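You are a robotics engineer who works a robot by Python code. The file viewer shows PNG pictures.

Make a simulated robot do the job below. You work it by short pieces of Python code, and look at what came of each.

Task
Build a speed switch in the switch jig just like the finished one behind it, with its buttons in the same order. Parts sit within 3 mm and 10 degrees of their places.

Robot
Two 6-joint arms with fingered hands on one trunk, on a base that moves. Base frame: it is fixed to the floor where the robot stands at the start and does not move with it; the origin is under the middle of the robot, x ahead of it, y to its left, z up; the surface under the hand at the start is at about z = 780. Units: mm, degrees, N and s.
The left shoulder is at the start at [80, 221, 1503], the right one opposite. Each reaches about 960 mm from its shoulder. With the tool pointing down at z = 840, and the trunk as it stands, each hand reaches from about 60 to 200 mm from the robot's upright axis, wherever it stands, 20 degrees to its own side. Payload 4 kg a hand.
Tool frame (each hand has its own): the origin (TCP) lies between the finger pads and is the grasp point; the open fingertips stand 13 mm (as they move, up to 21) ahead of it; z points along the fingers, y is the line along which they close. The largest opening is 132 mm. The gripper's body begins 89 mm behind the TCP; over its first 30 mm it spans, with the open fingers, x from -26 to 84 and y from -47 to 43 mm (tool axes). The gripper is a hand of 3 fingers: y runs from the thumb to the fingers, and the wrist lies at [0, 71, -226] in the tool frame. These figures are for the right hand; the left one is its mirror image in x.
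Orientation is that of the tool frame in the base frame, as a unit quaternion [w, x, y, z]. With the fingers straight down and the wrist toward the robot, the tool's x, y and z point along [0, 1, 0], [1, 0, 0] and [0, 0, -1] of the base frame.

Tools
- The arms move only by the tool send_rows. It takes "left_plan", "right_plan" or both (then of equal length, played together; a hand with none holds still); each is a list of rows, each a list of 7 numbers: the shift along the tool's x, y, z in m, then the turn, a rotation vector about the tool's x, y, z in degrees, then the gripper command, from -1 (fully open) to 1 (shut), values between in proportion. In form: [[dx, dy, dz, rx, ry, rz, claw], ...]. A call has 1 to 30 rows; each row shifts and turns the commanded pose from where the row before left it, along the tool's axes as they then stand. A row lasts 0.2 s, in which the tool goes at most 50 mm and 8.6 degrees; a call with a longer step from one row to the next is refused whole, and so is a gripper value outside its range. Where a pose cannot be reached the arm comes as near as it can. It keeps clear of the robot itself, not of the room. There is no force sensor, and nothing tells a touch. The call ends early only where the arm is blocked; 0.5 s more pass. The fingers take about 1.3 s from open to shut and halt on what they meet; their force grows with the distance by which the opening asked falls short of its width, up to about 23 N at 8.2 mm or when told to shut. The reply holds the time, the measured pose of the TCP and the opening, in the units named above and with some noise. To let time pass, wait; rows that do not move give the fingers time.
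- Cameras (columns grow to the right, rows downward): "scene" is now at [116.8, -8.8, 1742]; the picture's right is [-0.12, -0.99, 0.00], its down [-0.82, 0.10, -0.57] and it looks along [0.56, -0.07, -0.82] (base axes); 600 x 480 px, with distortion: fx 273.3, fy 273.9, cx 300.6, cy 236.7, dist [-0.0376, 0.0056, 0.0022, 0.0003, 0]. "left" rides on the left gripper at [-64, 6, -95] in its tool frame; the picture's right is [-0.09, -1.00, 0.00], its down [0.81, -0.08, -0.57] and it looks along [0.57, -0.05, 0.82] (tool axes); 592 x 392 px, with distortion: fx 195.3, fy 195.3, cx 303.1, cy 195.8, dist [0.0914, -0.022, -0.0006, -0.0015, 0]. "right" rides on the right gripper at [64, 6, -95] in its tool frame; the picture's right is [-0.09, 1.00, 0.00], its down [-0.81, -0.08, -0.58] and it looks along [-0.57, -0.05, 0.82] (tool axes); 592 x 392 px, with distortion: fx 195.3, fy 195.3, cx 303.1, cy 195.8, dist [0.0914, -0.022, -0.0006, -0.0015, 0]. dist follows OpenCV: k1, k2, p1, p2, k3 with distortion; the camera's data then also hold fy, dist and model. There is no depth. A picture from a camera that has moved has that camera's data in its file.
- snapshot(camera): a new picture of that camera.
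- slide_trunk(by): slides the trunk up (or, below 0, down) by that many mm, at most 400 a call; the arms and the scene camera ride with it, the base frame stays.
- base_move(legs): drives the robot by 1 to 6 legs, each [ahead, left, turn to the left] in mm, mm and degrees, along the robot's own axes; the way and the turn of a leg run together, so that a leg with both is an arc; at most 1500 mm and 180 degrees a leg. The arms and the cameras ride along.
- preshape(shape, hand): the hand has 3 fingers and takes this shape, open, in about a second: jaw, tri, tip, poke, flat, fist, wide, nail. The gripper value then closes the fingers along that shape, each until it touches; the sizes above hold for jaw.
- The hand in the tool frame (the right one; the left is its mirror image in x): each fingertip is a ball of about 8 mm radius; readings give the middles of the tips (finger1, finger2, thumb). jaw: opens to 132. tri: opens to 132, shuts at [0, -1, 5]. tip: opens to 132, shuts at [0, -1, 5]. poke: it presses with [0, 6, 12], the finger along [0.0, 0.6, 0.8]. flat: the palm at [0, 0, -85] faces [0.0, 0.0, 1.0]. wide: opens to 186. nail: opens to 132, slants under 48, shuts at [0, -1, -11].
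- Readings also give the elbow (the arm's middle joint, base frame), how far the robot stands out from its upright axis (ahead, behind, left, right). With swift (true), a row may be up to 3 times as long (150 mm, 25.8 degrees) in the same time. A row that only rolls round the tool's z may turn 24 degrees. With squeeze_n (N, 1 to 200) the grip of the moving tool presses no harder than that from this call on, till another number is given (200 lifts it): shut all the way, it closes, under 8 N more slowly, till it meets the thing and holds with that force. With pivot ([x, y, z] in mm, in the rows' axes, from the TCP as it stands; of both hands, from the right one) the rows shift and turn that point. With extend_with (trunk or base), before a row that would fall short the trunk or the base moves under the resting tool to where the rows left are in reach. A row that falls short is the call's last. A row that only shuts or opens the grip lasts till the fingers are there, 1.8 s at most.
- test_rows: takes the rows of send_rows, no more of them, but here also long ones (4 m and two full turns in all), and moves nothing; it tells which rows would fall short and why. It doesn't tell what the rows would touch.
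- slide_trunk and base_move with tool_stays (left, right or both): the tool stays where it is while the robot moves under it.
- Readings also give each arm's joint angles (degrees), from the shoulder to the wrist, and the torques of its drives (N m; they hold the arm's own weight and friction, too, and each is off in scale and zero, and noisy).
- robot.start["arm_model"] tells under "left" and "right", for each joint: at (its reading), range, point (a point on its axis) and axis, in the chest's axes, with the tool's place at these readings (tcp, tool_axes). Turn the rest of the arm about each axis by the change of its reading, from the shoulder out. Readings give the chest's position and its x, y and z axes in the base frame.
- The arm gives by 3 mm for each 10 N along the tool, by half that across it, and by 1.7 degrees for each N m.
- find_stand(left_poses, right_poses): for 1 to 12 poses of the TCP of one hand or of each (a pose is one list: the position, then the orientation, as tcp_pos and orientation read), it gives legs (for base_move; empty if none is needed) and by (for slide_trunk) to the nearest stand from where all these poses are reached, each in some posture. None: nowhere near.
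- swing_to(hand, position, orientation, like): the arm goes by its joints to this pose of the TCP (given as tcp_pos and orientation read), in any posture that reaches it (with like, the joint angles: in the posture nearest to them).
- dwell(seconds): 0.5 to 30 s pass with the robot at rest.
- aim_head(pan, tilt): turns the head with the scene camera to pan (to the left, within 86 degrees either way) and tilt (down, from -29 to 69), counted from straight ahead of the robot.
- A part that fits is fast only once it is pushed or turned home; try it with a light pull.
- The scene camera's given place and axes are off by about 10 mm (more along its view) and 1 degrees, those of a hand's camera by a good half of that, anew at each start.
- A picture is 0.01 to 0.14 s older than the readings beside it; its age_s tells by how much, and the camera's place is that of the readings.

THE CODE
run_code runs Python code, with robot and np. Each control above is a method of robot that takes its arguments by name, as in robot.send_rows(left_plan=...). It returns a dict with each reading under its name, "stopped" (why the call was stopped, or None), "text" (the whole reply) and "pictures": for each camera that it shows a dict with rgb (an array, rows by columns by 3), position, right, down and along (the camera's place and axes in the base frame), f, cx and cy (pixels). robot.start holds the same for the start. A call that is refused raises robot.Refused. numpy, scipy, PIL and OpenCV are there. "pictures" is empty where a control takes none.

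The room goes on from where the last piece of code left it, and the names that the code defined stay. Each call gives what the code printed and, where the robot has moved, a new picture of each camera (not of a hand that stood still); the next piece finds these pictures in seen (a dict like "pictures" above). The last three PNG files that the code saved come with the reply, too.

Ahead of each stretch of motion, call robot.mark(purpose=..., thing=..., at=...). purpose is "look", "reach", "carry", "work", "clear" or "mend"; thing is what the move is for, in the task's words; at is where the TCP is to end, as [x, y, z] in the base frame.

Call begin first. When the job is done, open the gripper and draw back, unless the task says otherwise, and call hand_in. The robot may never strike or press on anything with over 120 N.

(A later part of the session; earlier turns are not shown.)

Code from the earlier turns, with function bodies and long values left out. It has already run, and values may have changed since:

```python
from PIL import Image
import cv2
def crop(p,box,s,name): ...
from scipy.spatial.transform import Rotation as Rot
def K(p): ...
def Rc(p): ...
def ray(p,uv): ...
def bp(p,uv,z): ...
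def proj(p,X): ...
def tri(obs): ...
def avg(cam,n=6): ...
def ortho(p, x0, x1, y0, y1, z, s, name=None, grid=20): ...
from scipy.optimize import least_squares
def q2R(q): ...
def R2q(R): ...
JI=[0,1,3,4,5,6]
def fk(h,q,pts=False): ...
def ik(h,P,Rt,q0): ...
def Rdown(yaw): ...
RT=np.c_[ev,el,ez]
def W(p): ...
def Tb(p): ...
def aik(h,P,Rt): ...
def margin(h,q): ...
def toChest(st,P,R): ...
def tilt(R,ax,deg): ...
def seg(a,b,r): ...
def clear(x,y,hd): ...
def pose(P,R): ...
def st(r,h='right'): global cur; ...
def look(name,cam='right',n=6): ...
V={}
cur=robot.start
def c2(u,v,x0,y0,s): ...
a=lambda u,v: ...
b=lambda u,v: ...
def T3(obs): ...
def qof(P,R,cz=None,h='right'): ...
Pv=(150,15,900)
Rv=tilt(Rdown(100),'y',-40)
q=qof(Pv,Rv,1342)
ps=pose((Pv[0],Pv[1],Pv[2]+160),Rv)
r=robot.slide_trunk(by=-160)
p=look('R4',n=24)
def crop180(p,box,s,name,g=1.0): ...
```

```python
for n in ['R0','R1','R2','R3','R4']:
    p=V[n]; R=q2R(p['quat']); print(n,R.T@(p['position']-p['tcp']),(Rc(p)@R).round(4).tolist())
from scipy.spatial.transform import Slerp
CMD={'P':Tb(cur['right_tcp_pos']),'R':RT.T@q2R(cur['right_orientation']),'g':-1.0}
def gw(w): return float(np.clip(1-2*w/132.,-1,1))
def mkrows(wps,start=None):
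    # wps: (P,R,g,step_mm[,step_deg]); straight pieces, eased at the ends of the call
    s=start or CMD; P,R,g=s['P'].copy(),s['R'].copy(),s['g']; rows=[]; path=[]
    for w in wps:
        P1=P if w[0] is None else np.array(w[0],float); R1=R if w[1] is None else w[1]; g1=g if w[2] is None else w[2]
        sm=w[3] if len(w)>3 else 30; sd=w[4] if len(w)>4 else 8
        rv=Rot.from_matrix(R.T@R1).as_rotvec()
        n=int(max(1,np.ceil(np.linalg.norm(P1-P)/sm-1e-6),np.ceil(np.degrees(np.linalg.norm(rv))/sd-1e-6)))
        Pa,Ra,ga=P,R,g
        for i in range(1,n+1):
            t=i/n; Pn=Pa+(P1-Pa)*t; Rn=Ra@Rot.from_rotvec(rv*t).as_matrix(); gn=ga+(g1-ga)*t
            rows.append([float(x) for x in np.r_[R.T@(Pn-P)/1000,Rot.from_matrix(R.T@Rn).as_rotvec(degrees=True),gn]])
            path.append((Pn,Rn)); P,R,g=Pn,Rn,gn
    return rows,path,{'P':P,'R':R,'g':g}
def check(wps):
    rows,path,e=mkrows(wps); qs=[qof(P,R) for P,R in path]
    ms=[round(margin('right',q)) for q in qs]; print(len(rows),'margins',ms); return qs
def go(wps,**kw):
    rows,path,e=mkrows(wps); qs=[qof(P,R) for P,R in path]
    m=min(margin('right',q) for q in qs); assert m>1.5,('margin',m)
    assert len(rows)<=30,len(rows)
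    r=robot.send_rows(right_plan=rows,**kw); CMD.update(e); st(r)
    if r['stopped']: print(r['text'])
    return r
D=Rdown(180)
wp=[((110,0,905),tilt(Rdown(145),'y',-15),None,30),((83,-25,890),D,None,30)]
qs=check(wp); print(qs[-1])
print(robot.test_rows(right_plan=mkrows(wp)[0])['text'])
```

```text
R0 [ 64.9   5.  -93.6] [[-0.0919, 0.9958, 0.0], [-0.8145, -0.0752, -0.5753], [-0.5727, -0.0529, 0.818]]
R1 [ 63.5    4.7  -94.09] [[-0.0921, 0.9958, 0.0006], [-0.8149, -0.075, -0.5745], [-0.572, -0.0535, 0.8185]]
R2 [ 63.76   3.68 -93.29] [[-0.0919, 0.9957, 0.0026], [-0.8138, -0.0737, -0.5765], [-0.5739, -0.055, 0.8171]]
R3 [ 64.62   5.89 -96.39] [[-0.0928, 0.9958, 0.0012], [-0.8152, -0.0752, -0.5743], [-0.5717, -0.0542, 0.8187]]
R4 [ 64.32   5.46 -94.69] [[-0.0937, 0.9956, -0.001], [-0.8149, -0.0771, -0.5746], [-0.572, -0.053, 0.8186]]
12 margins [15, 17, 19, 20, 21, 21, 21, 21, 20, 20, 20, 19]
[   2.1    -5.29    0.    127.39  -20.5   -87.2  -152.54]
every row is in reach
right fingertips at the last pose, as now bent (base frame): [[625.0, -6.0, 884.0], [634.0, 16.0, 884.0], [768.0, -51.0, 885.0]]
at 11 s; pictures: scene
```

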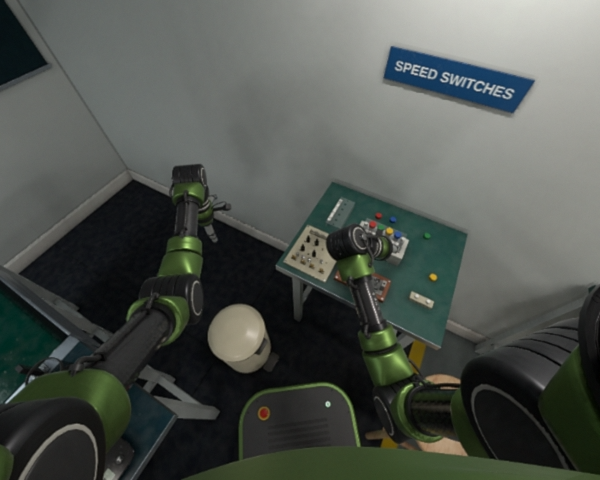

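```python
robot.mark(purpose='look',thing='switch jig',at=[float(x) for x in W((83,-15,860))])
r=go([((110,0,895),tilt(Rdown(145),'y',-15),None,30),((83,-15,860),D,None,30)])
p=look('R5',n=12)
def camT(p): return Tb(p['position']),Rc(p)@RT
print(camT(p)[0],camT(p)[0]-CMD['R']@[64.3,5.3,-94.5])
def show(p,box,s,name,g=.8,rot=0):
    im=Image.fromarray(p['rgb']).crop(box)
    im=im.resize((int(im.width*s),int(im.height*s)),Image.BICUBIC)
    a=(255*(np.array(im)/255.)**g).astype(np.uint8)
    step=10 if s>=6 else 20
    for u in range(int(np.ceil(box[0]/step))*step,box[2],step):
        c=int((u-box[0]+.5)*s); cv2.line(a,(c,0),(c,7),(255,255,0),1); cv2.putText(a,str(u),(c-12,19),0,.4,(255,255,0),1)
    for v in range(int(np.ceil(box[1]/step))*step,box[3],step):
        c=int((v-box[1]+.5)*s); cv2.line(a,(0,c),(7,c),(255,255,0),1); cv2.putText(a,str(v),(9,c+4),0,.4,(255,255,0),1)
    Image.fromarray(a).save(name)
show(p,(220,50,390,240),6,'a.png')
show(p,(0,40,230,260),5,'b.png')
```

```text
t 14.2 stop None T [ 81.6 -16.2 860.1] rot [-0.1  0.2  0.1] w 132.1 q [   0.9   -7.1  124.   -21.3  -82.8 -149.7] chest 1342.3
[ 75.02 -78.44 955.  ] [ 80.32 -14.14 860.5 ]
at 14 s; pictures: scene, right, a.png, b.png
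```

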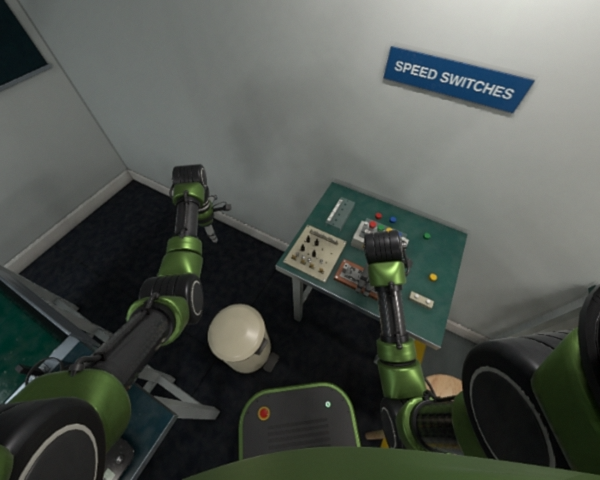

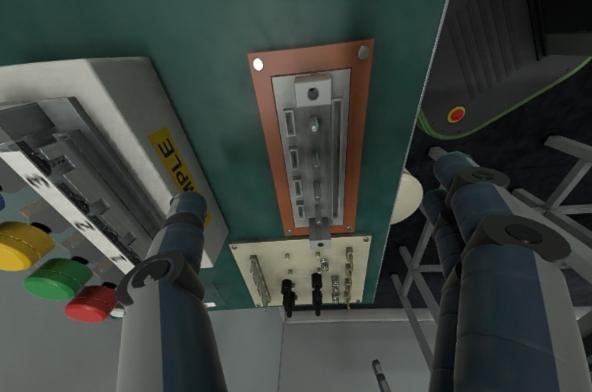

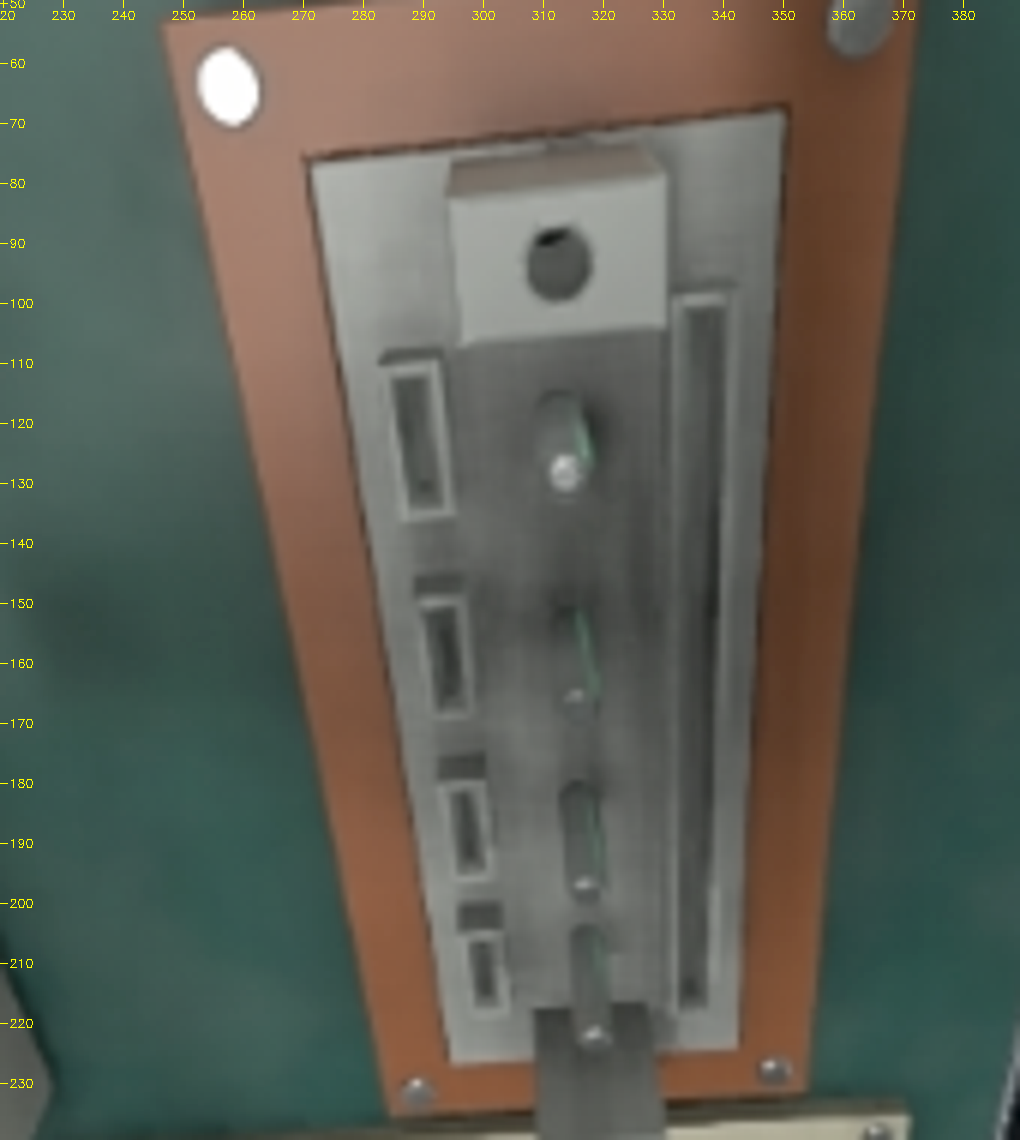

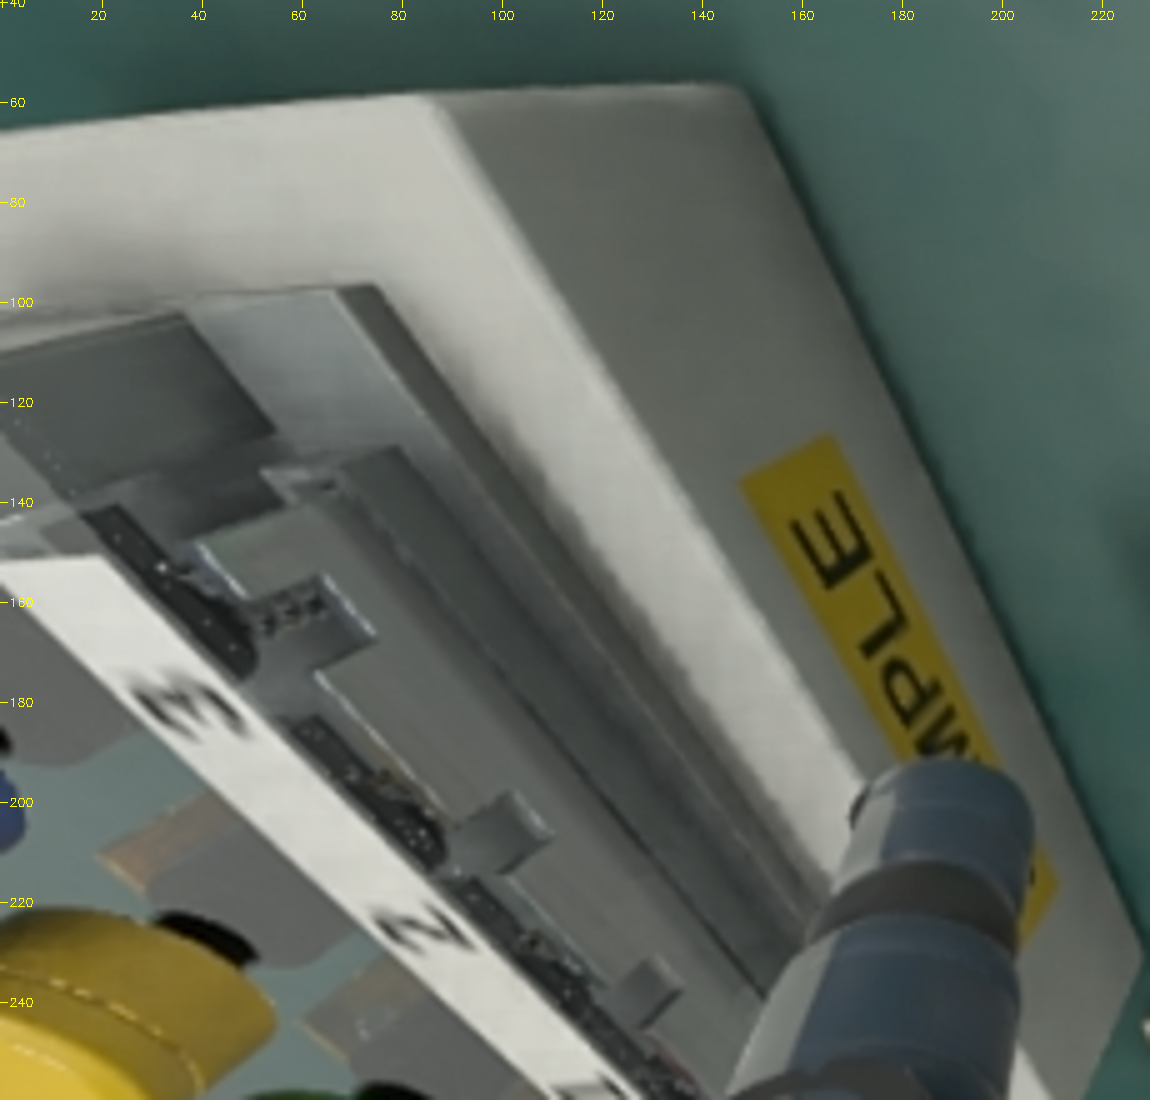

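```python
r=robot.snapshot(camera='right'); print(r.keys(), r['text'])
r=robot.test_rows(right_plan=[[0,0,0,0,0,0,-1]]); print(r.keys(), r['text'])
for i in range(5):
    r=robot.dwell(seconds=0.5); p=robot.snapshot(camera='right')['pictures']['right']
    A=np.array(r['chest axes']); f=fk('right',r['right_joint angles'])[0]
    print(r['time'],Tb(r['right_tcp_pos']),Tb(p['position']),p['along'].tolist(),r['right_orientation'],r['right_joint angles'],r['right_grip_width'],list(r['pictures']))
```

```text
dict_keys(['stopped', 'text', 'taken', 'pictures']) taken
dict_keys(['stopped', 'text', 'every row is in reach', 'right fingertips at the last pose, as now bent (base frame)', 'pictures']) every row is in reach
right fingertips at the last pose, as now bent (base frame): [[629.0, 3.0, 854.0], [638.0, 25.0, 854.0], [771.0, -42.0, 855.0]]
14.7 [ 81.46 -16.14 859.8 ] [ 74.74 -78.55 954.6 ] [0.2621, 0.5107, -0.8188] [-0.001, -0.559, 0.829, 0.002] [0.9, -7.2, 0.0, 124.0, -21.3, -82.6, -149.6] 132.1 []
15.2 [ 81.4  -16.27 859.7 ] [ 74.78 -78.64 954.5 ] [0.2622, 0.5106, -0.8188] [-0.001, -0.559, 0.829, 0.002] [0.9, -7.2, 0.0, 124.0, -21.3, -82.6, -149.6] 132.1 []
15.7 [ 81.36 -16.18 859.7 ] [ 74.78 -78.64 954.5 ] [0.2622, 0.5106, -0.8188] [-0.001, -0.559, 0.829, 0.002] [0.9, -7.2, 0.0, 124.0, -21.3, -82.6, -149.6] 132.1 []
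16.2 [ 81.36 -16.18 859.7 ] [ 74.74 -78.55 954.5 ] [0.2622, 0.5106, -0.8188] [-0.001, -0.559, 0.829, 0.002] [0.9, -7.2, 0.0, 124.0, -21.3, -82.6, -149.6] 132.1 []
16.7 [ 81.36 -16.18 859.7 ] [ 74.74 -78.55 954.5 ] [0.2622, 0.5107, -0.8188] [-0.001, -0.559, 0.829, 0.002] [0.9, -7.2, 0.0, 124.0, -21.3, -82.6, -149.6] 132.1 []
at 17 s; pictures: scene
```

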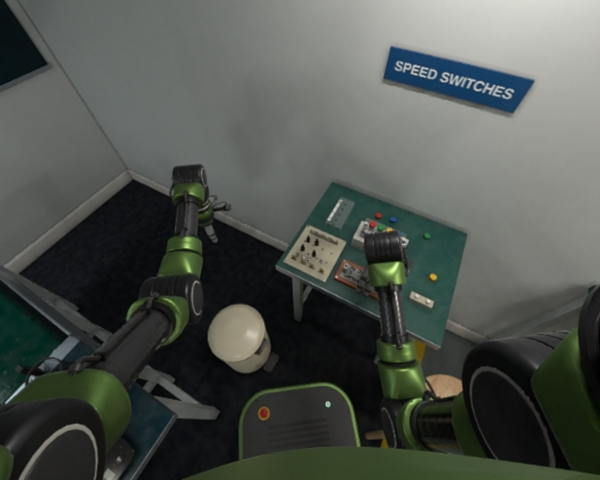

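```python
look('R5',n=12)
def rep(n):
    p=V[n]; c,Rr=camT(p); Rt=RT.T@q2R(p['quat']); print(n,'cmd',CMD['P'],'tcp',Tb(p['tcp']),'cam-derived',c-Rt@[64.3,5.3,-94.5])
robot.mark(purpose='reach',thing='springs in the parts tray',at=[float(x) for x in W((75,160,860))])
r=go([((83,65,860),D,None,40)]); p=look('R6',n=12); rep('R6')
show(p,(200,0,420,280),4,'a.png')
r=go([((75,160,860),D,None,40)]); p=look('R7',n=12); rep('R7')
show(p,(130,40,430,280),4.5,'b.png')
```

```text
t 17.8 stop None T [ 78.3  63.9 859.2] rot [-0.1  0.1  0.1] w 132.1 q [  -9.7    0.2  116.2  -27.   -86.1 -140.8] chest 1342.4
R6 cmd [ 83.  65. 860.] tcp [ 78.33  63.86 859.2 ] cam-derived [ 77.65  64.9  858.89]
t 19.0 stop None T [ 73.  157.5 858.9] rot [-0.1  0.2  0.1] w 132.1 q [ -19.3    9.9  104.4  -31.5  -88.5 -132.2] chest 1342.4
R7 cmd [ 75. 160. 860.] tcp [ 72.99 157.54 858.9 ] cam-derived [ 70.25 157.9  858.74]
at 19 s; pictures: scene, right, a.png, b.png
```

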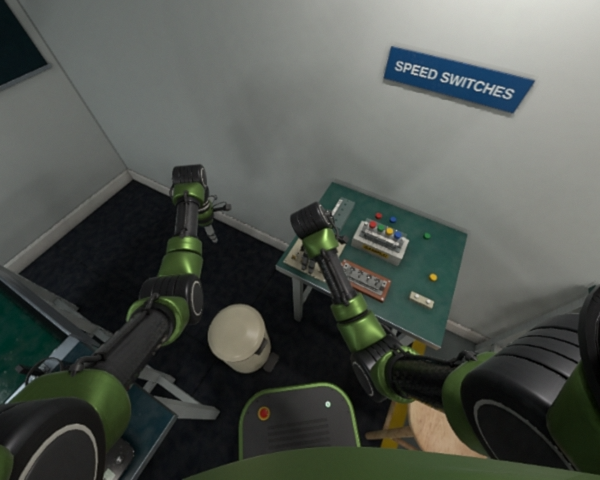

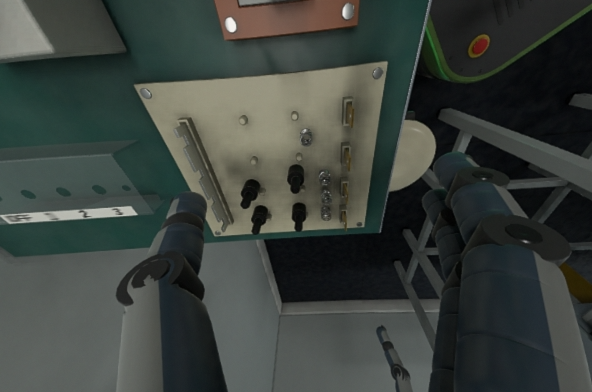

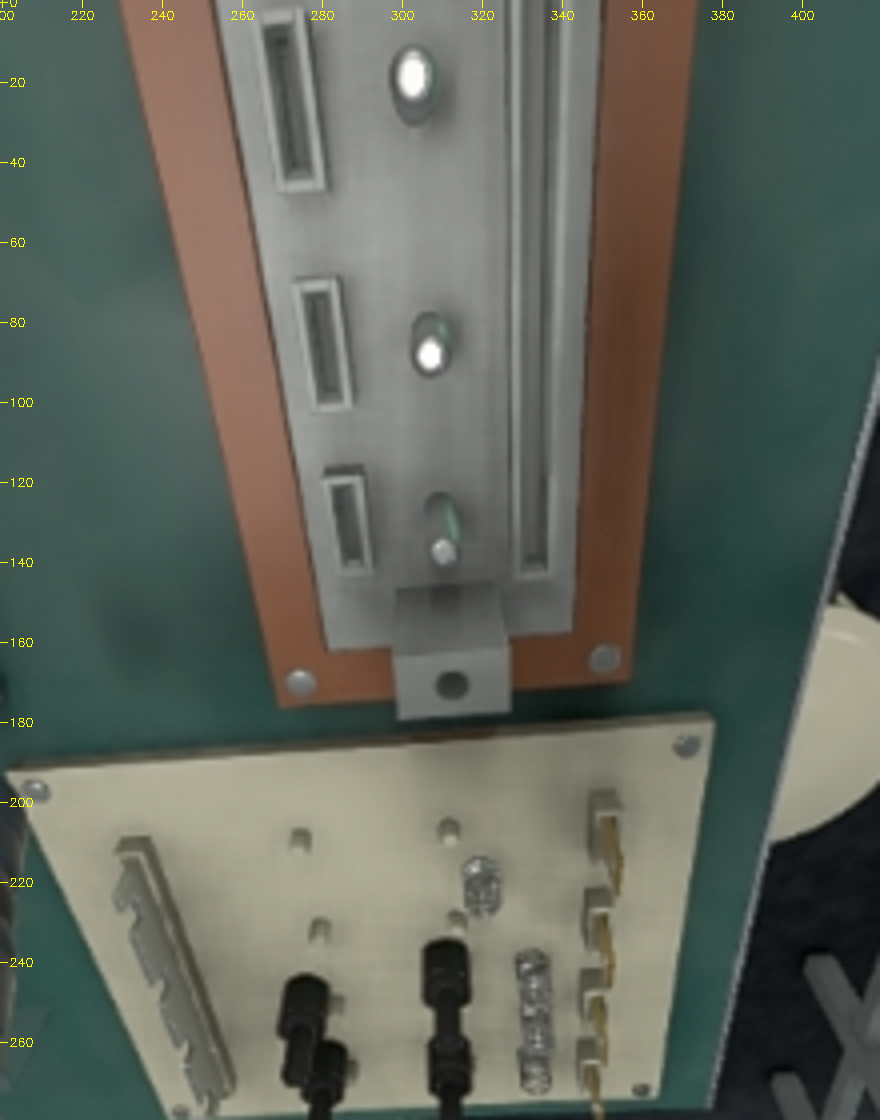

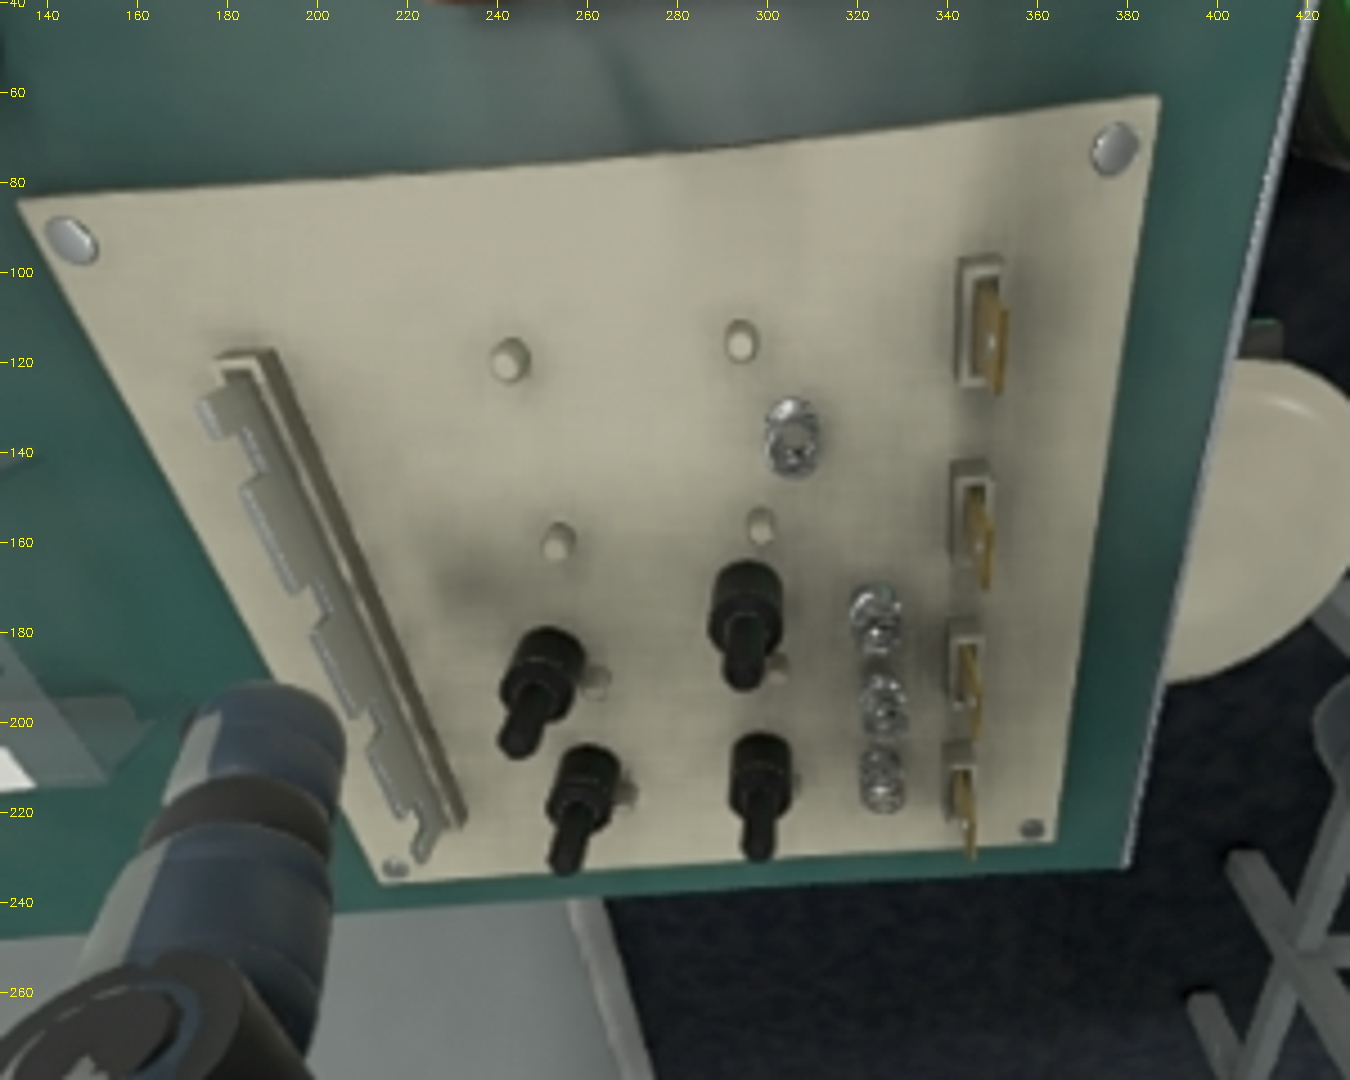

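```python
import pickle
def save(): pickle.dump(V,open('V.pkl','wb'))
a5=lambda u,v:c2(u,v,220,50,6); a6=lambda u,v:c2(u,v,200,0,4); a7=lambda u,v:c2(u,v,130,40,4.5)
print('jig outer BL',T3([('R5',a5(389,1117)),('R6',a6(281,708))]),'FL',T3([('R5',a5(806,1092)),('R6',a6(630,680))]))
print('jig inner BL',T3([('R5',a5(449,1063)),('R6',a6(327,650))]),'FL',T3([('R5',a5(739,1046)),('R6',a6(574,631))]))
B=lambda n,uv,z:Tb(bp(V[n],uv,z)).round(1)
print('outer R',B('R5',[a5(160,23),(373.5,38.5)],797),'inner R',B('R5',[a5(305,156),a5(790,103)],797))
print('slot1 outer',T3([('R5',a5(462,931)),('R6',a6(324,479))]),T3([('R5',a5(508,1012)),('R6',a6(372,572))]))
print('slot2 outer',T3([('R5',a5(441,780)),('R6',a6(294,282))]),T3([('R5',a5(491,877)),('R6',a6(354,408))]))
print('slot3 outer',T3([('R5',a5(417,596)),('R6',a6(260,12))]),T3([('R5',a5(474,714)),('R6',a6(328,190))]))
print('slot4',B('R5',[a5(385,367),a5(439,361),a5(455,518),a5(401,522),a5(399,377),a5(429,374),a5(444,509),a5(413,512)],804))
print('long',T3([('R5',a5(672,1013)),('R6',a6(514,579))]),T3([('R5',a5(713,1011)),('R6',a6(556,577))]),B('R5',[a5(673,297),a5(738,292),a5(684,306),a5(726,303)],804))
for i,(u,w) in enumerate([((593,1035),(444,551)),((585,886),(430,355)),((576,700),(413,74))]): print('peg',i+1,T3([('R5',a5(*u)),('R6',a6(*w))]))
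print('postR',B('R5',[a5(446,199),a5(666,177),a5(666,327),a5(460,346),a5(559,264)],830))
print('postL',B('R6',[a6(394,655),a6(510,647),a6(511,711),a6(398,720),a6(452,684)],830))
print('tray',T3([('R6',a6(714,722)),('R7',a7(1160,96))]),T3([('R6',a6(4,773)),('R7',a7(17,203))]),T3([('R6',a6(659,1097)),('R7',a7(1056,842))]),B('R7',a7(382,885),787))
print('tslot4',T3([('R6',a6(591,808)),('R7',a7(961,269))]),B('R7',[a7(961,269),a7(1003,265),a7(958,388)],793))
print('tbar',T3([('R6',a6(114,852)),('R7',a7(211,359))]),B('R7',[a7(211,359),a7(259,356),a7(456,826)],793))
for n,u,w in [('tpeg a1',(449,834),(741,343)),('tpeg b1',(300,843),(509,365)),('tpeg b2',(320,934),(557,545)),('spr1 top',(483,900),(793,452)),('pl1 top',(449,1033),(744,670)),('pl2 top',(296,1075),(517,740))]: print(n,T3([('R6',a6(*u)),('R7',a7(*w))]))
save()
```

```text
jig outer BL (array([111.3,  87.5, 794.6]), [[0.1, -0.0], [-0.1, 0.0]]) FL (array([ 31.7,  87.3, 795.4]), [[0.2, 0.0], [-0.2, -0.0]])
jig inner BL (array([ 98.1,  73.5, 795.6]), [[0.0, -0.0], [0.0, -0.0]]) FL (array([ 44.5,  74. , 795.7]), [[0.2, 0.0], [-0.2, -0.0]])
outer R [[110.1 -81.3 797. ]
 [ 30.9 -81.  797. ]] inner R [[ 97.3 -68.9 797. ]
 [ 43.4 -68.6 797. ]]
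slot1 outer (array([ 91.6,  36.3, 804.3]), [[-0.2, 0.0], [0.4, -0.1]]) (array([ 85.4,  53.8, 804.9]), [[0.1, -0.0], [-0.1, 0.0]])
slot2 outer (array([ 91.4,   7.4, 805.5]), [[-0.2, 0.0], [0.3, -0.0]]) (array([ 85.1,  25.3, 805.4]), [[0.5, -0.1], [-0.6, 0.1]])
slot3 outer (array([ 90.6, -21. , 806.2]), [[0.3, -0.0], [-0.4, 0.1]]) (array([ 84.8,  -2.9, 805.5]), [[0.4, -0.1], [-0.6, 0.1]])
slot4 [[ 91.  -48.3 804. ]
 [ 84.5 -48.4 804. ]
 [ 84.8 -30.  804. ]
 [ 91.7 -30.1 804. ]
 [ 89.5 -47.1 804. ]
 [ 85.9 -47.1 804. ]
 [ 86.  -31.2 804. ]
 [ 90.  -31.2 804. ]]
long (array([ 57.6,  58.6, 802.6]), [[-0.1, -0.0], [0.1, -0.0]]) (array([ 49.9,  59.1, 802.3]), [[0.6, 0.0], [-0.7, 0.0]]) [[ 57.  -52.4 804. ]
 [ 49.6 -52.2 804. ]
 [ 55.7 -51.4 804. ]
 [ 50.9 -51.2 804. ]]
peg 1 (array([ 71.5,  45.7, 820.7]), [[0.2, -0.0], [-0.3, 0.0]])
peg 2 (array([ 71.4,  16.9, 821.6]), [[0.1, -0.0], [-0.1, 0.0]])
peg 3 (array([ 71.2, -12.1, 822.2]), [[0.1, -0.0], [-0.1, 0.0]])
postR [[ 80.5 -66.7 830. ]
 [ 60.7 -66.5 830. ]
 [ 60.7 -54.5 830. ]
 [ 80.6 -54.7 830. ]
 [ 70.6 -60.7 830. ]]
postL [[ 81.2  59.6 830. ]
 [ 61.2  60.  830. ]
 [ 61.3  72.6 830. ]
 [ 81.9  72.5 830. ]
 [ 71.6  66.1 830. ]]
tray (array([  9.2, 103.7, 790. ]), [[0.3, -0.0], [-0.4, 0.1]]) (array([184.2, 103. , 788.9]), [[-0.2, 0.1], [0.4, -0.0]]) (array([  8.6, 261.5, 785.7]), [[0.1, -0.0], [-0.1, -0.0]]) [185.2 258.1 787. ]
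tslot4 (array([ 38.7, 122.1, 796.2]), [[0.2, -0.0], [-0.3, 0.1]]) [[ 37.9 122.6 793. ]
 [ 31.1 122.8 793. ]
 [ 37.7 141.2 793. ]]
tbar (array([162.2, 125.5, 795.4]), [[-0.4, 0.2], [0.6, -0.1]]) [[164.1 126.1 793. ]
 [156.1 126.1 793. ]
 [156.9 234.5 793. ]]
tpeg a1 (array([ 74.9, 130.4, 792.1]), [[-0.0, -0.0], [0.0, -0.0]])
tpeg b1 (array([115.3, 130.8, 790.9]), [[-0.4, 0.1], [0.6, -0.1]])
tpeg b2 (array([115.2, 164.3, 791.8]), [[-0.4, 0.1], [0.5, -0.1]])
spr1 top (array([ 67.4, 147.1, 800.4]), [[-0.1, -0.0], [0.2, -0.0]])
pl1 top (array([ 79.6, 182.2, 814.9]), [[-0.3, 0.1], [0.4, -0.1]])
pl2 top (array([123.6, 191.1, 818.9]), [[-0.6, 0.3], [0.8, -0.3]])
at 19 s; pictures: none, as the robot has not moved
```

```python
from scipy.ndimage import map_coordinates, gaussian_filter1d
# nominal camera in tool frame
CT0=np.array([64.3,5.3,-94.5]); 
_r=np.mean([Rc(V[n])@q2R(V[n]['quat']) for n in V if n[0]=='R'],0); u_,s_,vt_=np.linalg.svd(_r); CR0=u_@vt_
def orth(M): u,s,vt=np.linalg.svd(M); return u@vt
# map parameters (table frame)
MP=dict(jv=77.,jl=1.,jy=0.,ja=40.,jb=84.,jz=796.,ia=27.,ib=71.,pl=63.4,pa=10.,pb=6.2,pz=830.,
        tv=102.5,tl=180.,ty=0.,ta=87.7,tb=78.,tz=787.,sv=229.,sl=0.,sy=0.,sa=40.,sb=85.,sz=829.,sca=33.,scb=77.,tca=81.,tcb=72.,fe=-3.,le=272.,re=-270.,z0=780.)
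def fr(v,l,y): 
    a=np.radians(y); c,s=np.cos(a),np.sin(a)
    return lambda p:np.stack([v+c*np.asarray(p)[...,0]-s*np.asarray(p)[...,1],l+s*np.asarray(p)[...,0]+c*np.asarray(p)[...,1],np.asarray(p)[...,2]],-1)
def rect(F,cv_,cl,a,b,z):
    c=[(cv_+a,cl+b),(cv_-a,cl+b),(cv_-a,cl-b),(cv_+a,cl-b)]  # ccw seen from above
    return [F(np.array([c[i]+(z,),c[(i+1)%4]+(z,)])) for i in range(4)]
LUM=(.33,.34,.33)
def edges(m):
    J=fr(m['jv'],m['jl'],m['jy']);T=fr(m['tv'],m['tl'],m['ty']);S=fr(m['sv'],m['sl'],m['sy']); E=[]
    E+=[(e,(1,0,0),'jo') for e in rect(J,0,0,m['ja'],m['jb'],m['jz'])]   # inside is brighter along the weights
    E+=[(e,(-1.5,0,1.5),'ji') for e in rect(J,0,0,m['ia'],m['ib'],m['jz'])]
    for sg in (1,-1): E+=[(e,LUM,'post') for e in rect(J,0,sg*m['pl'],m['pa'],m['pb'],m['pz'])]
    E+=[(e,LUM,'tray') for e in rect(T,0,0,m['ta'],m['tb'],m['tz'])]
    E+=[(e,LUM,'ped') for e in rect(S,0,0,m['sa'],m['sb'],m['sz'])]
    return E
def boxes(m):
    return [(m['jv'],m['jl']+sg*m['pl'],m['pa']+.5,m['pb']+.5,780,m['pz']-.3) for sg in (1,-1)]+[(m['sv'],m['sl'],m['sa']-1,m['sb']-1,780,m['sz']-1),(m['sv'],m['sl'],30,73,829,870),(m['sv'],m['sl'],14,70,829,890)]
def occluded(c,X,bx):
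    oc=np.zeros(len(X),bool); d=c-X
    for (v,l,a,b,z0,z1) in bx:
        lo=np.array([v-a,l-b,z0]);hi=np.array([v+a,l+b,z1])
        with np.errstate(all='ignore'):
            t0=(lo-X)/d;t1=(hi-X)/d
        tn=np.minimum(t0,t1).max(1);tf=np.maximum(t0,t1).min(1)
        oc|=(tn<tf)&(tf>0.003)&(tn<1)
    return oc
HE=np.zeros(6)
def camof(p,he=None,dv=None):
    # true camera (table frame) = given camera moved by hand-eye error (camera axes) and this view's own error (table axes)
    he=HE if he is None else he; dv=p.get('dv',np.zeros(6)) if dv is None else dv
    c,R=camT(p); R=orth(R)
    c=c+R.T@he[:3]+dv[:3]; R=Rot.from_rotvec(np.radians(he[3:])).as_matrix()@R@Rot.from_rotvec(np.radians(dv[3:])).as_matrix().T
    return dict(position=c,right=R[0],down=R[1],along=R[2],f=p['f'],fy=p['fy'],cx=p['cx'],cy=p['cy'],dist=p['dist'],rgb=p['rgb'])
FM=np.zeros((392,592),np.uint8)
cv2.fillPoly(FM,[np.array([(160,188),(212,188),(212,290),(232,392),(110,392),(112,280),(150,235)]),np.array([(430,148),(480,148),(515,170),(520,205),(576,240),(592,392),(420,392),(428,240),(416,190)])],1)
def measure(p,m,rng=3,minc=12,dv=None,he=None,extra=[],use=None):
    c=camof(p,he,dv); out=[]; img=p['rgb'].astype(float); E=edges(m); bx=boxes(m)+extra; mask=p.get('mask',FM)
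    ss=np.arange(-rng-2,rng+2.01,.25)
    for k,(e,wt,nm) in enumerate(E):
        if use and nm not in use: continue
        L=np.linalg.norm(e[1]-e[0]); n=max(4,int(L/4)); t=np.linspace(2/L,1-2/L,n)
        X=e[0]+(e[1]-e[0])*t[:,None]; dirv=(e[1]-e[0])/L; inw=np.cross([0,0,1.],dirv)
        dc=(X-c['position'])@Rc(c).T
        ok=(dc[:,2]>20)&(np.hypot(dc[:,0],dc[:,1])<1.75*dc[:,2])&~occluded(c['position'],X,[b for b in bx])
        if nm=='post': ok=(dc[:,2]>20)&(np.hypot(dc[:,0],dc[:,1])<1.75*dc[:,2])&~occluded(c['position'],X,extra)
        uv=proj(c,X); tg=proj(c,X+dirv*.1)-uv; tg/=np.linalg.norm(tg,axis=1,keepdims=True)+1e-12
        nr=np.c_[-tg[:,1],tg[:,0]]; nr*=np.sign(((proj(c,X+inw*.1)-uv)*nr).sum(1))[:,None]
        ok&=(uv[:,0]>6)&(uv[:,0]<585)&(uv[:,1]>6)&(uv[:,1]<385)
        ch=img@np.array(wt)
        for i in np.where(ok)[0]:
            if mask[int(uv[i,1]),int(uv[i,0])]: continue
            pr=np.mean([map_coordinates(ch,(uv[i]+tg[i]*o+ss[:,None]*nr[i]).T[::-1],order=1,mode='nearest') for o in (-1,0,1)],0)
            g=gaussian_filter1d(pr,2.5,order=1)*4
            if nm=='post': g=np.abs(g)
            j=8+np.argmax(g[8:-8])
            if g[j]<minc*(.5 if nm=='post' else 1) or g[j]<g[j-1] or g[j]<g[j+1]: continue
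            o=ss[j]+.25*.5*(g[j-1]-g[j+1])/(g[j-1]-2*g[j]+g[j+1]-1e-9)
            out.append((k,t[i],*(uv[i]+o*nr[i]),*nr[i]))
    return np.array(out).reshape(-1,6)
def eres(p,ob,EE,he=None,dv=None):
    c=camof(p,he,dv); k=ob[:,0].astype(int); X=EE[k,0]+(EE[k,1]-EE[k,0])*ob[:,1:2]
    return ((proj(c,X)-ob[:,2:4])*ob[:,4:6]).sum(1)
# clicked points for the first fit
a4=lambda u,v:(365-1-((u+.5)/8-.5),220-1-((v+.5)/8-.5)); a4b=lambda u,v:(592-1-((u+.5)/5.5-.5),180-1-((v+.5)/5.5-.5)); a4f=lambda u,v:(591-((u+.5)/2-.5),391-((v+.5)/2-.5))
a3=lambda u,v:(592-1-((u+.5)/2.7-.5),230-1-((v+.5)/2.7-.5)); a5b=lambda u,v:c2(u,v,0,40,5)
a0=lambda u,v:c2(u,v,220,0,3.5); a2=lambda u,v:c2(u,v,0,0,2.4)
PTS={'jsFR':[('R0',a0(208,182)),('R1',a0(213,546)),('R5',(362.5,52.5))],'jsBR':[('R0',a0(392,255)),('R1',a0(350,585)),('R5',a5(228,87))],
'jsBL':[('R2',a2(548,419)),('R1',a0(514,179)),('R5',a5(417,1092)),('R6',a6(301,683)),('R7',(231,25))],'jsFL':[('R2',a2(447,372)),('R1',a0(325,100)),('R5',a5(774,1071)),('R6',a6(604,659)),('R7',(348,12))],
'hR':[('R0',a0(317,168)),('R1',a0(292,570)),('R5',a5(559,264))],'hL':[('R2',a2(473,436)),('R1',a0(418,199)),('R6',a6(452,684)),('R5',(320.5,244))],
'pFR':[('R0',a0(606,369)),('R1',a0(509,676)),('R4',a4f(852,532)),('R5',a5b(425,94))],'pFL':[('R2',a2(648,481)),('R1',a0(783,237)),('R4',a4f(435,528))],
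'pBL':[('R2',a2(747,526)),('R1',a0(1011,322))],
'tsBR':[('R2',a2(666,424)),('R1',a0(760,140)),('R4',a4b(1083,525)),('R6',a6(35,792)),('R7',a7(71,240))],
'tsFR':[('R2',a2(421,304)),('R6',a6(686,746)),('R7',a7(1115,148))],'tsFL':[('R2',a2(471,19)),('R6',a6(641,1090)),('R7',a7(1031,829))],'tsBL':[('R2',a2(774,235)),('R7',a7(396,868))],
'tcBR':[('R2',a2(670,433)),('R1',a0(765,166)),('R4',a4b(1135,499)),('R6',a6(4,773)),('R7',a7(17,203))],
'sred':[('R2',a2(665,603)),('R1',a0(912,472)),('R3',a3(754,431)),('R4',a4(333,122))],'sscL':[('R2',a2(681,575)),('R1',a0(959,388)),('R3',a3(708,447)),('R4',a4(176,208))],'sscR':[('R0',a0(851,363)),('R1',a0(663,729)),('R3',a3(1011,467)),('R4',a4(1221,174))],
'syel':[('R0',a0(1062,131)),('R3',a3(888,438)),('R4',a4(790,105))],'sblue':[('R0',a0(951,276)),('R3',a3(958,442)),('R4',a4(1035,97))]}
names=[n for n in V if n[0]=='R']; pk=list(PTS)
X0=np.array([T3(PTS[k])[0] for k in pk])
def unp(x): return x[:6],{n:x[6+6*i:12+6*i] for i,n in enumerate(names)},x[6+6*len(names):]
def f(x):
    he,dv,X=unp(x);X=X.reshape(-1,3); cs={n:camof(V[n],he,dv[n]) for n in names}
    r=[(proj(cs[n],X[i])-uv)/.5 for i,k in enumerate(pk) for n,uv in PTS[k]]
    return np.r_[np.concatenate(r),he[:3]/5,he[3:]/.7,np.concatenate([np.r_[dv[n][:3]/1.,dv[n][3:]/.1] for n in names])]
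s=least_squares(f,np.r_[np.zeros(6+6*len(names)),X0.ravel()],loss='soft_l1')
he,dv,X=unp(s.x); print('he',he); 
for n in names: print(n,dv[n])
for k,x in zip(pk,X.reshape(-1,3)): print(k,x,[np.round(proj(camof(V[n],he,dv[n]),x)-uv,1).tolist() for n,uv in PTS[k]])
HE=he.copy()
for n in names: V[n]['dv']=dv[n].copy()
```

```text
he [-4.78 -5.53 -0.32  0.77  0.32  0.05]
R0 [-1.24 -0.49 -0.09 -0.01  0.04 -0.  ]
R1 [-0.07 -0.17 -0.43  0.    0.03  0.02]
R2 [ 0.29 -0.11  0.51 -0.02 -0.03  0.01]
R3 [ 0.35  1.47  0.03  0.04 -0.01  0.02]
R4 [-0.54  0.78  0.    0.03 -0.01 -0.02]
R5 [ 0.04 -0.02  0.88 -0.01 -0.01  0.01]
R6 [ 0.17 -0.54 -0.34 -0.04  0.01 -0.02]
R7 [ 0.58 -0.25 -0.38  0.   -0.    0.02]
jsFR [ 43.34 -78.3  799.58] [[-0.2, 0.1], [0.6, -0.1], [0.1, 0.0]]
jsBR [108.71 -78.9  799.73] [[0.0, 0.1], [0.4, 0.1], [0.2, -0.0]]
jsBL [109.98  74.66 798.34] [[0.2, -0.5], [0.1, -0.2], [0.2, 0.1], [-0.2, 0.0], [0.0, -0.2]]
jsFL [ 44.3   75.35 797.87] [[-0.4, -0.3], [-0.1, -0.3], [0.1, -0.1], [-0.1, 0.1], [-0.3, -0.2]]
hR [ 75.9  -64.67 830.69] [[-0.1, -0.1], [0.1, 0.0], [-0.0, -0.0]]
hL [ 77.02  60.8  829.98] [[-0.0, 0.1], [-0.4, -0.0], [-0.0, 0.2], [-0.2, -0.1]]
pFR [185.71 -87.25 829.76] [[0.0, -0.3], [0.1, -0.1], [-0.3, -0.3], [-0.2, 0.1]]
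pFL [186.9   81.33 828.72] [[0.1, 0.3], [0.0, 0.1], [0.1, -0.1]]
pBL [267.5   80.48 830.94] [[0.2, 0.7], [-0.2, -0.3]]
tsBR [184.15 104.73 787.87] [[-0.0, 0.2], [-0.0, -0.1], [-0.1, 0.6], [0.0, -0.3], [0.3, 0.1]]
tsFR [ 20.84 106.15 787.77] [[0.2, 0.4], [0.3, -0.2], [0.0, 0.2]]
tsFL [ 22.32 250.18 787.34] [[-0.0, -0.0], [-0.1, -0.0], [0.0, 0.0]]
tsBL [185.33 247.98 787.46] [[-0.1, -0.1], [-0.1, -0.0]]
tcBR [190.34  99.53 786.64] [[0.3, -0.2], [-0.7, 0.1], [0.1, 0.2], [0.0, -0.0], [-0.1, 0.1]]
sred [226.66  39.06 886.85] [[-0.4, 0.2], [0.4, 0.8], [-0.0, -0.1], [0.4, -1.1]]
sscL [227.66  60.24 877.42] [[0.0, -0.5], [-0.2, 0.1], [-0.0, 0.3], [0.2, 0.1]]
sscR [225.46 -65.77 877.73] [[0.2, 0.0], [-0.0, -0.1], [-0.0, -0.1], [-0.1, 0.0]]
syel [225.6  -17.43 887.87] [[0.0, -0.1], [0.0, 0.1], [-0.2, -0.1]]
sblue [225.4  -44.83 887.97] [[-0.2, 0.3], [0.4, -0.1], [0.3, 0.2]]
at 19 s; pictures: none, as the robot has not moved
```

```python
MP.update(jv=76.6,jl=-1.8,jy=-0.45,jz=797.5,pl=62.8,pz=830.3,tv=103.1,tl=177.3,ty=-0.45,ta=87.5,tb=78,tz=786.7,sv=226.4,sl=-2.9,sy=-.45,sa=40,sb=84.3,sz=829.5)
FREE=['jv','jl','jy','ja','jb','jz','ia','ib','pl','pa','pb','pz','tv','tl','ty','ta','tb','tz','sv','sl','sy','sa','sb','sz']
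def BA(names,rng=2,iters=2,usepts=True):
    global HE
    for it in range(iters):
        OB={n:measure(V[n],MP,rng) for n in names}
        pts={k:[(n,uv) for n,uv in PTS[k] if n in names] for k in PTS}; 
        nf=len(FREE); nv=len(names)
        def f(x):
            he=x[:6]; m=dict(MP); m.update(zip(FREE,x[6:6+nf])); dv={n:x[6+nf+6*i:12+nf+6*i] for i,n in enumerate(names)}; X=x[6+nf+6*nv:].reshape(-1,3)
            EE=np.array([e[0] for e in edges(m)])
            r=[eres(V[n],OB[n],EE,he,dv[n])/.5 for n in names]
            cs={n:camof(V[n],he,dv[n]) for n in names}
            r+=[(proj(cs[n],X[i])-uv)/.5 for i,k in enumerate(pk) for n,uv in pts[k]]
            pri=np.r_[he[:3]/5,he[3:]/.7,np.concatenate([np.r_[dv[n][:3]/.8,dv[n][3:]/.07] for n in names]),(x[6:6+nf]-[MP[k] for k in FREE])/5]
            r=np.concatenate(r); r=np.sign(r)*np.sqrt(np.log1p(r*r))
            return np.r_[r,pri]
        x0=np.r_[HE,[MP[k] for k in FREE],np.concatenate([V[n].get('dv',np.zeros(6)) for n in names]),XP.ravel()]
        s=least_squares(f,x0,max_nfev=25,x_scale='jac'); x=s.x
        HE=x[:6].copy(); MP.update(zip(FREE,x[6:6+nf])); XP[:]=x[6+nf+6*nv:].reshape(-1,3)
        for i,n in enumerate(names): V[n]['dv']=x[6+nf+6*i:12+nf+6*i].copy()
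    EE=np.array([e[0] for e in edges(MP)]); C=np.linalg.inv(s.jac.T@s.jac)
    print('HE',HE,'sd',np.sqrt(np.diag(C))[:6]); print({k:round(float(MP[k]),2) for k in FREE})
    for n in names: r=eres(V[n],OB[n],EE); print(n,len(r),'med',np.median(np.abs(r)).round(2),V[n]['dv'])
    return OB
XP=X.reshape(-1,3).copy()
OB=BA(names)
def overlay(p,box,s,name,lines=[],pts=[],g=.8,model=False,ret=False):
    c=camof(p); im=Image.fromarray(p['rgb']).crop(box)
    a=np.array(im.resize((int(im.width*s),int(im.height*s)),Image.BICUBIC)); a=(255*(a/255.)**g).astype(np.uint8)
    to=lambda uv:((uv-np.array(box[:2])+.5)*s-.5)
    L=list(lines)
    if model: L+=[(e[0][0]+(e[0][1]-e[0][0])*np.linspace(0,1,20)[:,None],(255,0,255)) for e in edges(MP)]
    for X,col in L:
        dc=(np.array(X)-c['position'])@Rc(c).T; ok=(dc[:,2]>10)&(np.hypot(dc[:,0],dc[:,1])<1.8*dc[:,2])
        if ok.sum()>1: cv2.polylines(a,[(to(proj(c,np.array(X)[ok]))*16).round().astype(np.int32)],False,col,1,cv2.LINE_AA,4)
    for X,col in pts: cv2.drawMarker(a,tuple(int(round(x)) for x in to(proj(c,X))),col,cv2.MARKER_CROSS,9,1)
    step=10 if s>=6 else 20
    for u in range(int(np.ceil(box[0]/step))*step,box[2],step):
        k=int((u-box[0]+.5)*s); cv2.line(a,(k,0),(k,7),(255,255,0),1); cv2.putText(a,str(u),(k-12,19),0,.4,(255,255,0),1)
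    for v in range(int(np.ceil(box[1]/step))*step,box[3],step):
        k=int((v-box[1]+.5)*s); cv2.line(a,(0,k),(7,k),(255,255,0),1); cv2.putText(a,str(v),(9,k+4),0,.4,(255,255,0),1)
    if name: Image.fromarray(a).save(name)
    if ret: return a
overlay(V['R5'],(120,20,400,320),3.5,'a.png',model=True)
overlay(V['R6'],(120,0,400,300),3.5,'b.png',model=True)
```

```text
HE [-4.88 -5.97 -0.14  0.81  0.3   0.05] sd [0.37 0.73 0.81 0.05 0.09 0.08]
{'jv': 76.6, 'jl': -1.97, 'jy': -0.55, 'ja': 38.81, 'jb': 82.61, 'jz': 797.27, 'ia': 26.37, 'ib': 70.1, 'pl': 62.78, 'pa': 9.75, 'pb': 5.85, 'pz': 829.24, 'tv': 103.22, 'tl': 177.4, 'ty': -0.47, 'ta': 87.74, 'tb': 77.76, 'tz': 786.62, 'sv': 226.42, 'sl': -3.25, 'sy': -0.45, 'sa': 41.82, 'sb': 84.56, 'sz': 829.79}
R0 136 med 0.08 [-1.26 -0.43  0.01 -0.03  0.05 -0.01]
R1 335 med 0.07 [ 0.04 -0.18 -0.66 -0.01  0.01  0.01]
R2 357 med 0.08 [ 0.61 -0.13  0.77  0.01 -0.02  0.04]
R3 7 med 0.08 [ 0.39  1.13 -0.22  0.03 -0.01  0.03]
R4 121 med 0.11 [-0.51  0.43  0.22  0.04 -0.01  0.  ]
R5 399 med 0.09 [-0.01 -0.02 -0.19  0.05 -0.02 -0.01]
R6 302 med 0.07 [ 0.3  -0.66  0.19 -0.09  0.01 -0.02]
R7 178 med 0.08 [ 0.44 -0.13 -0.11  0.   -0.02  0.02]
at 19 s; pictures: a.png, b.png
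```

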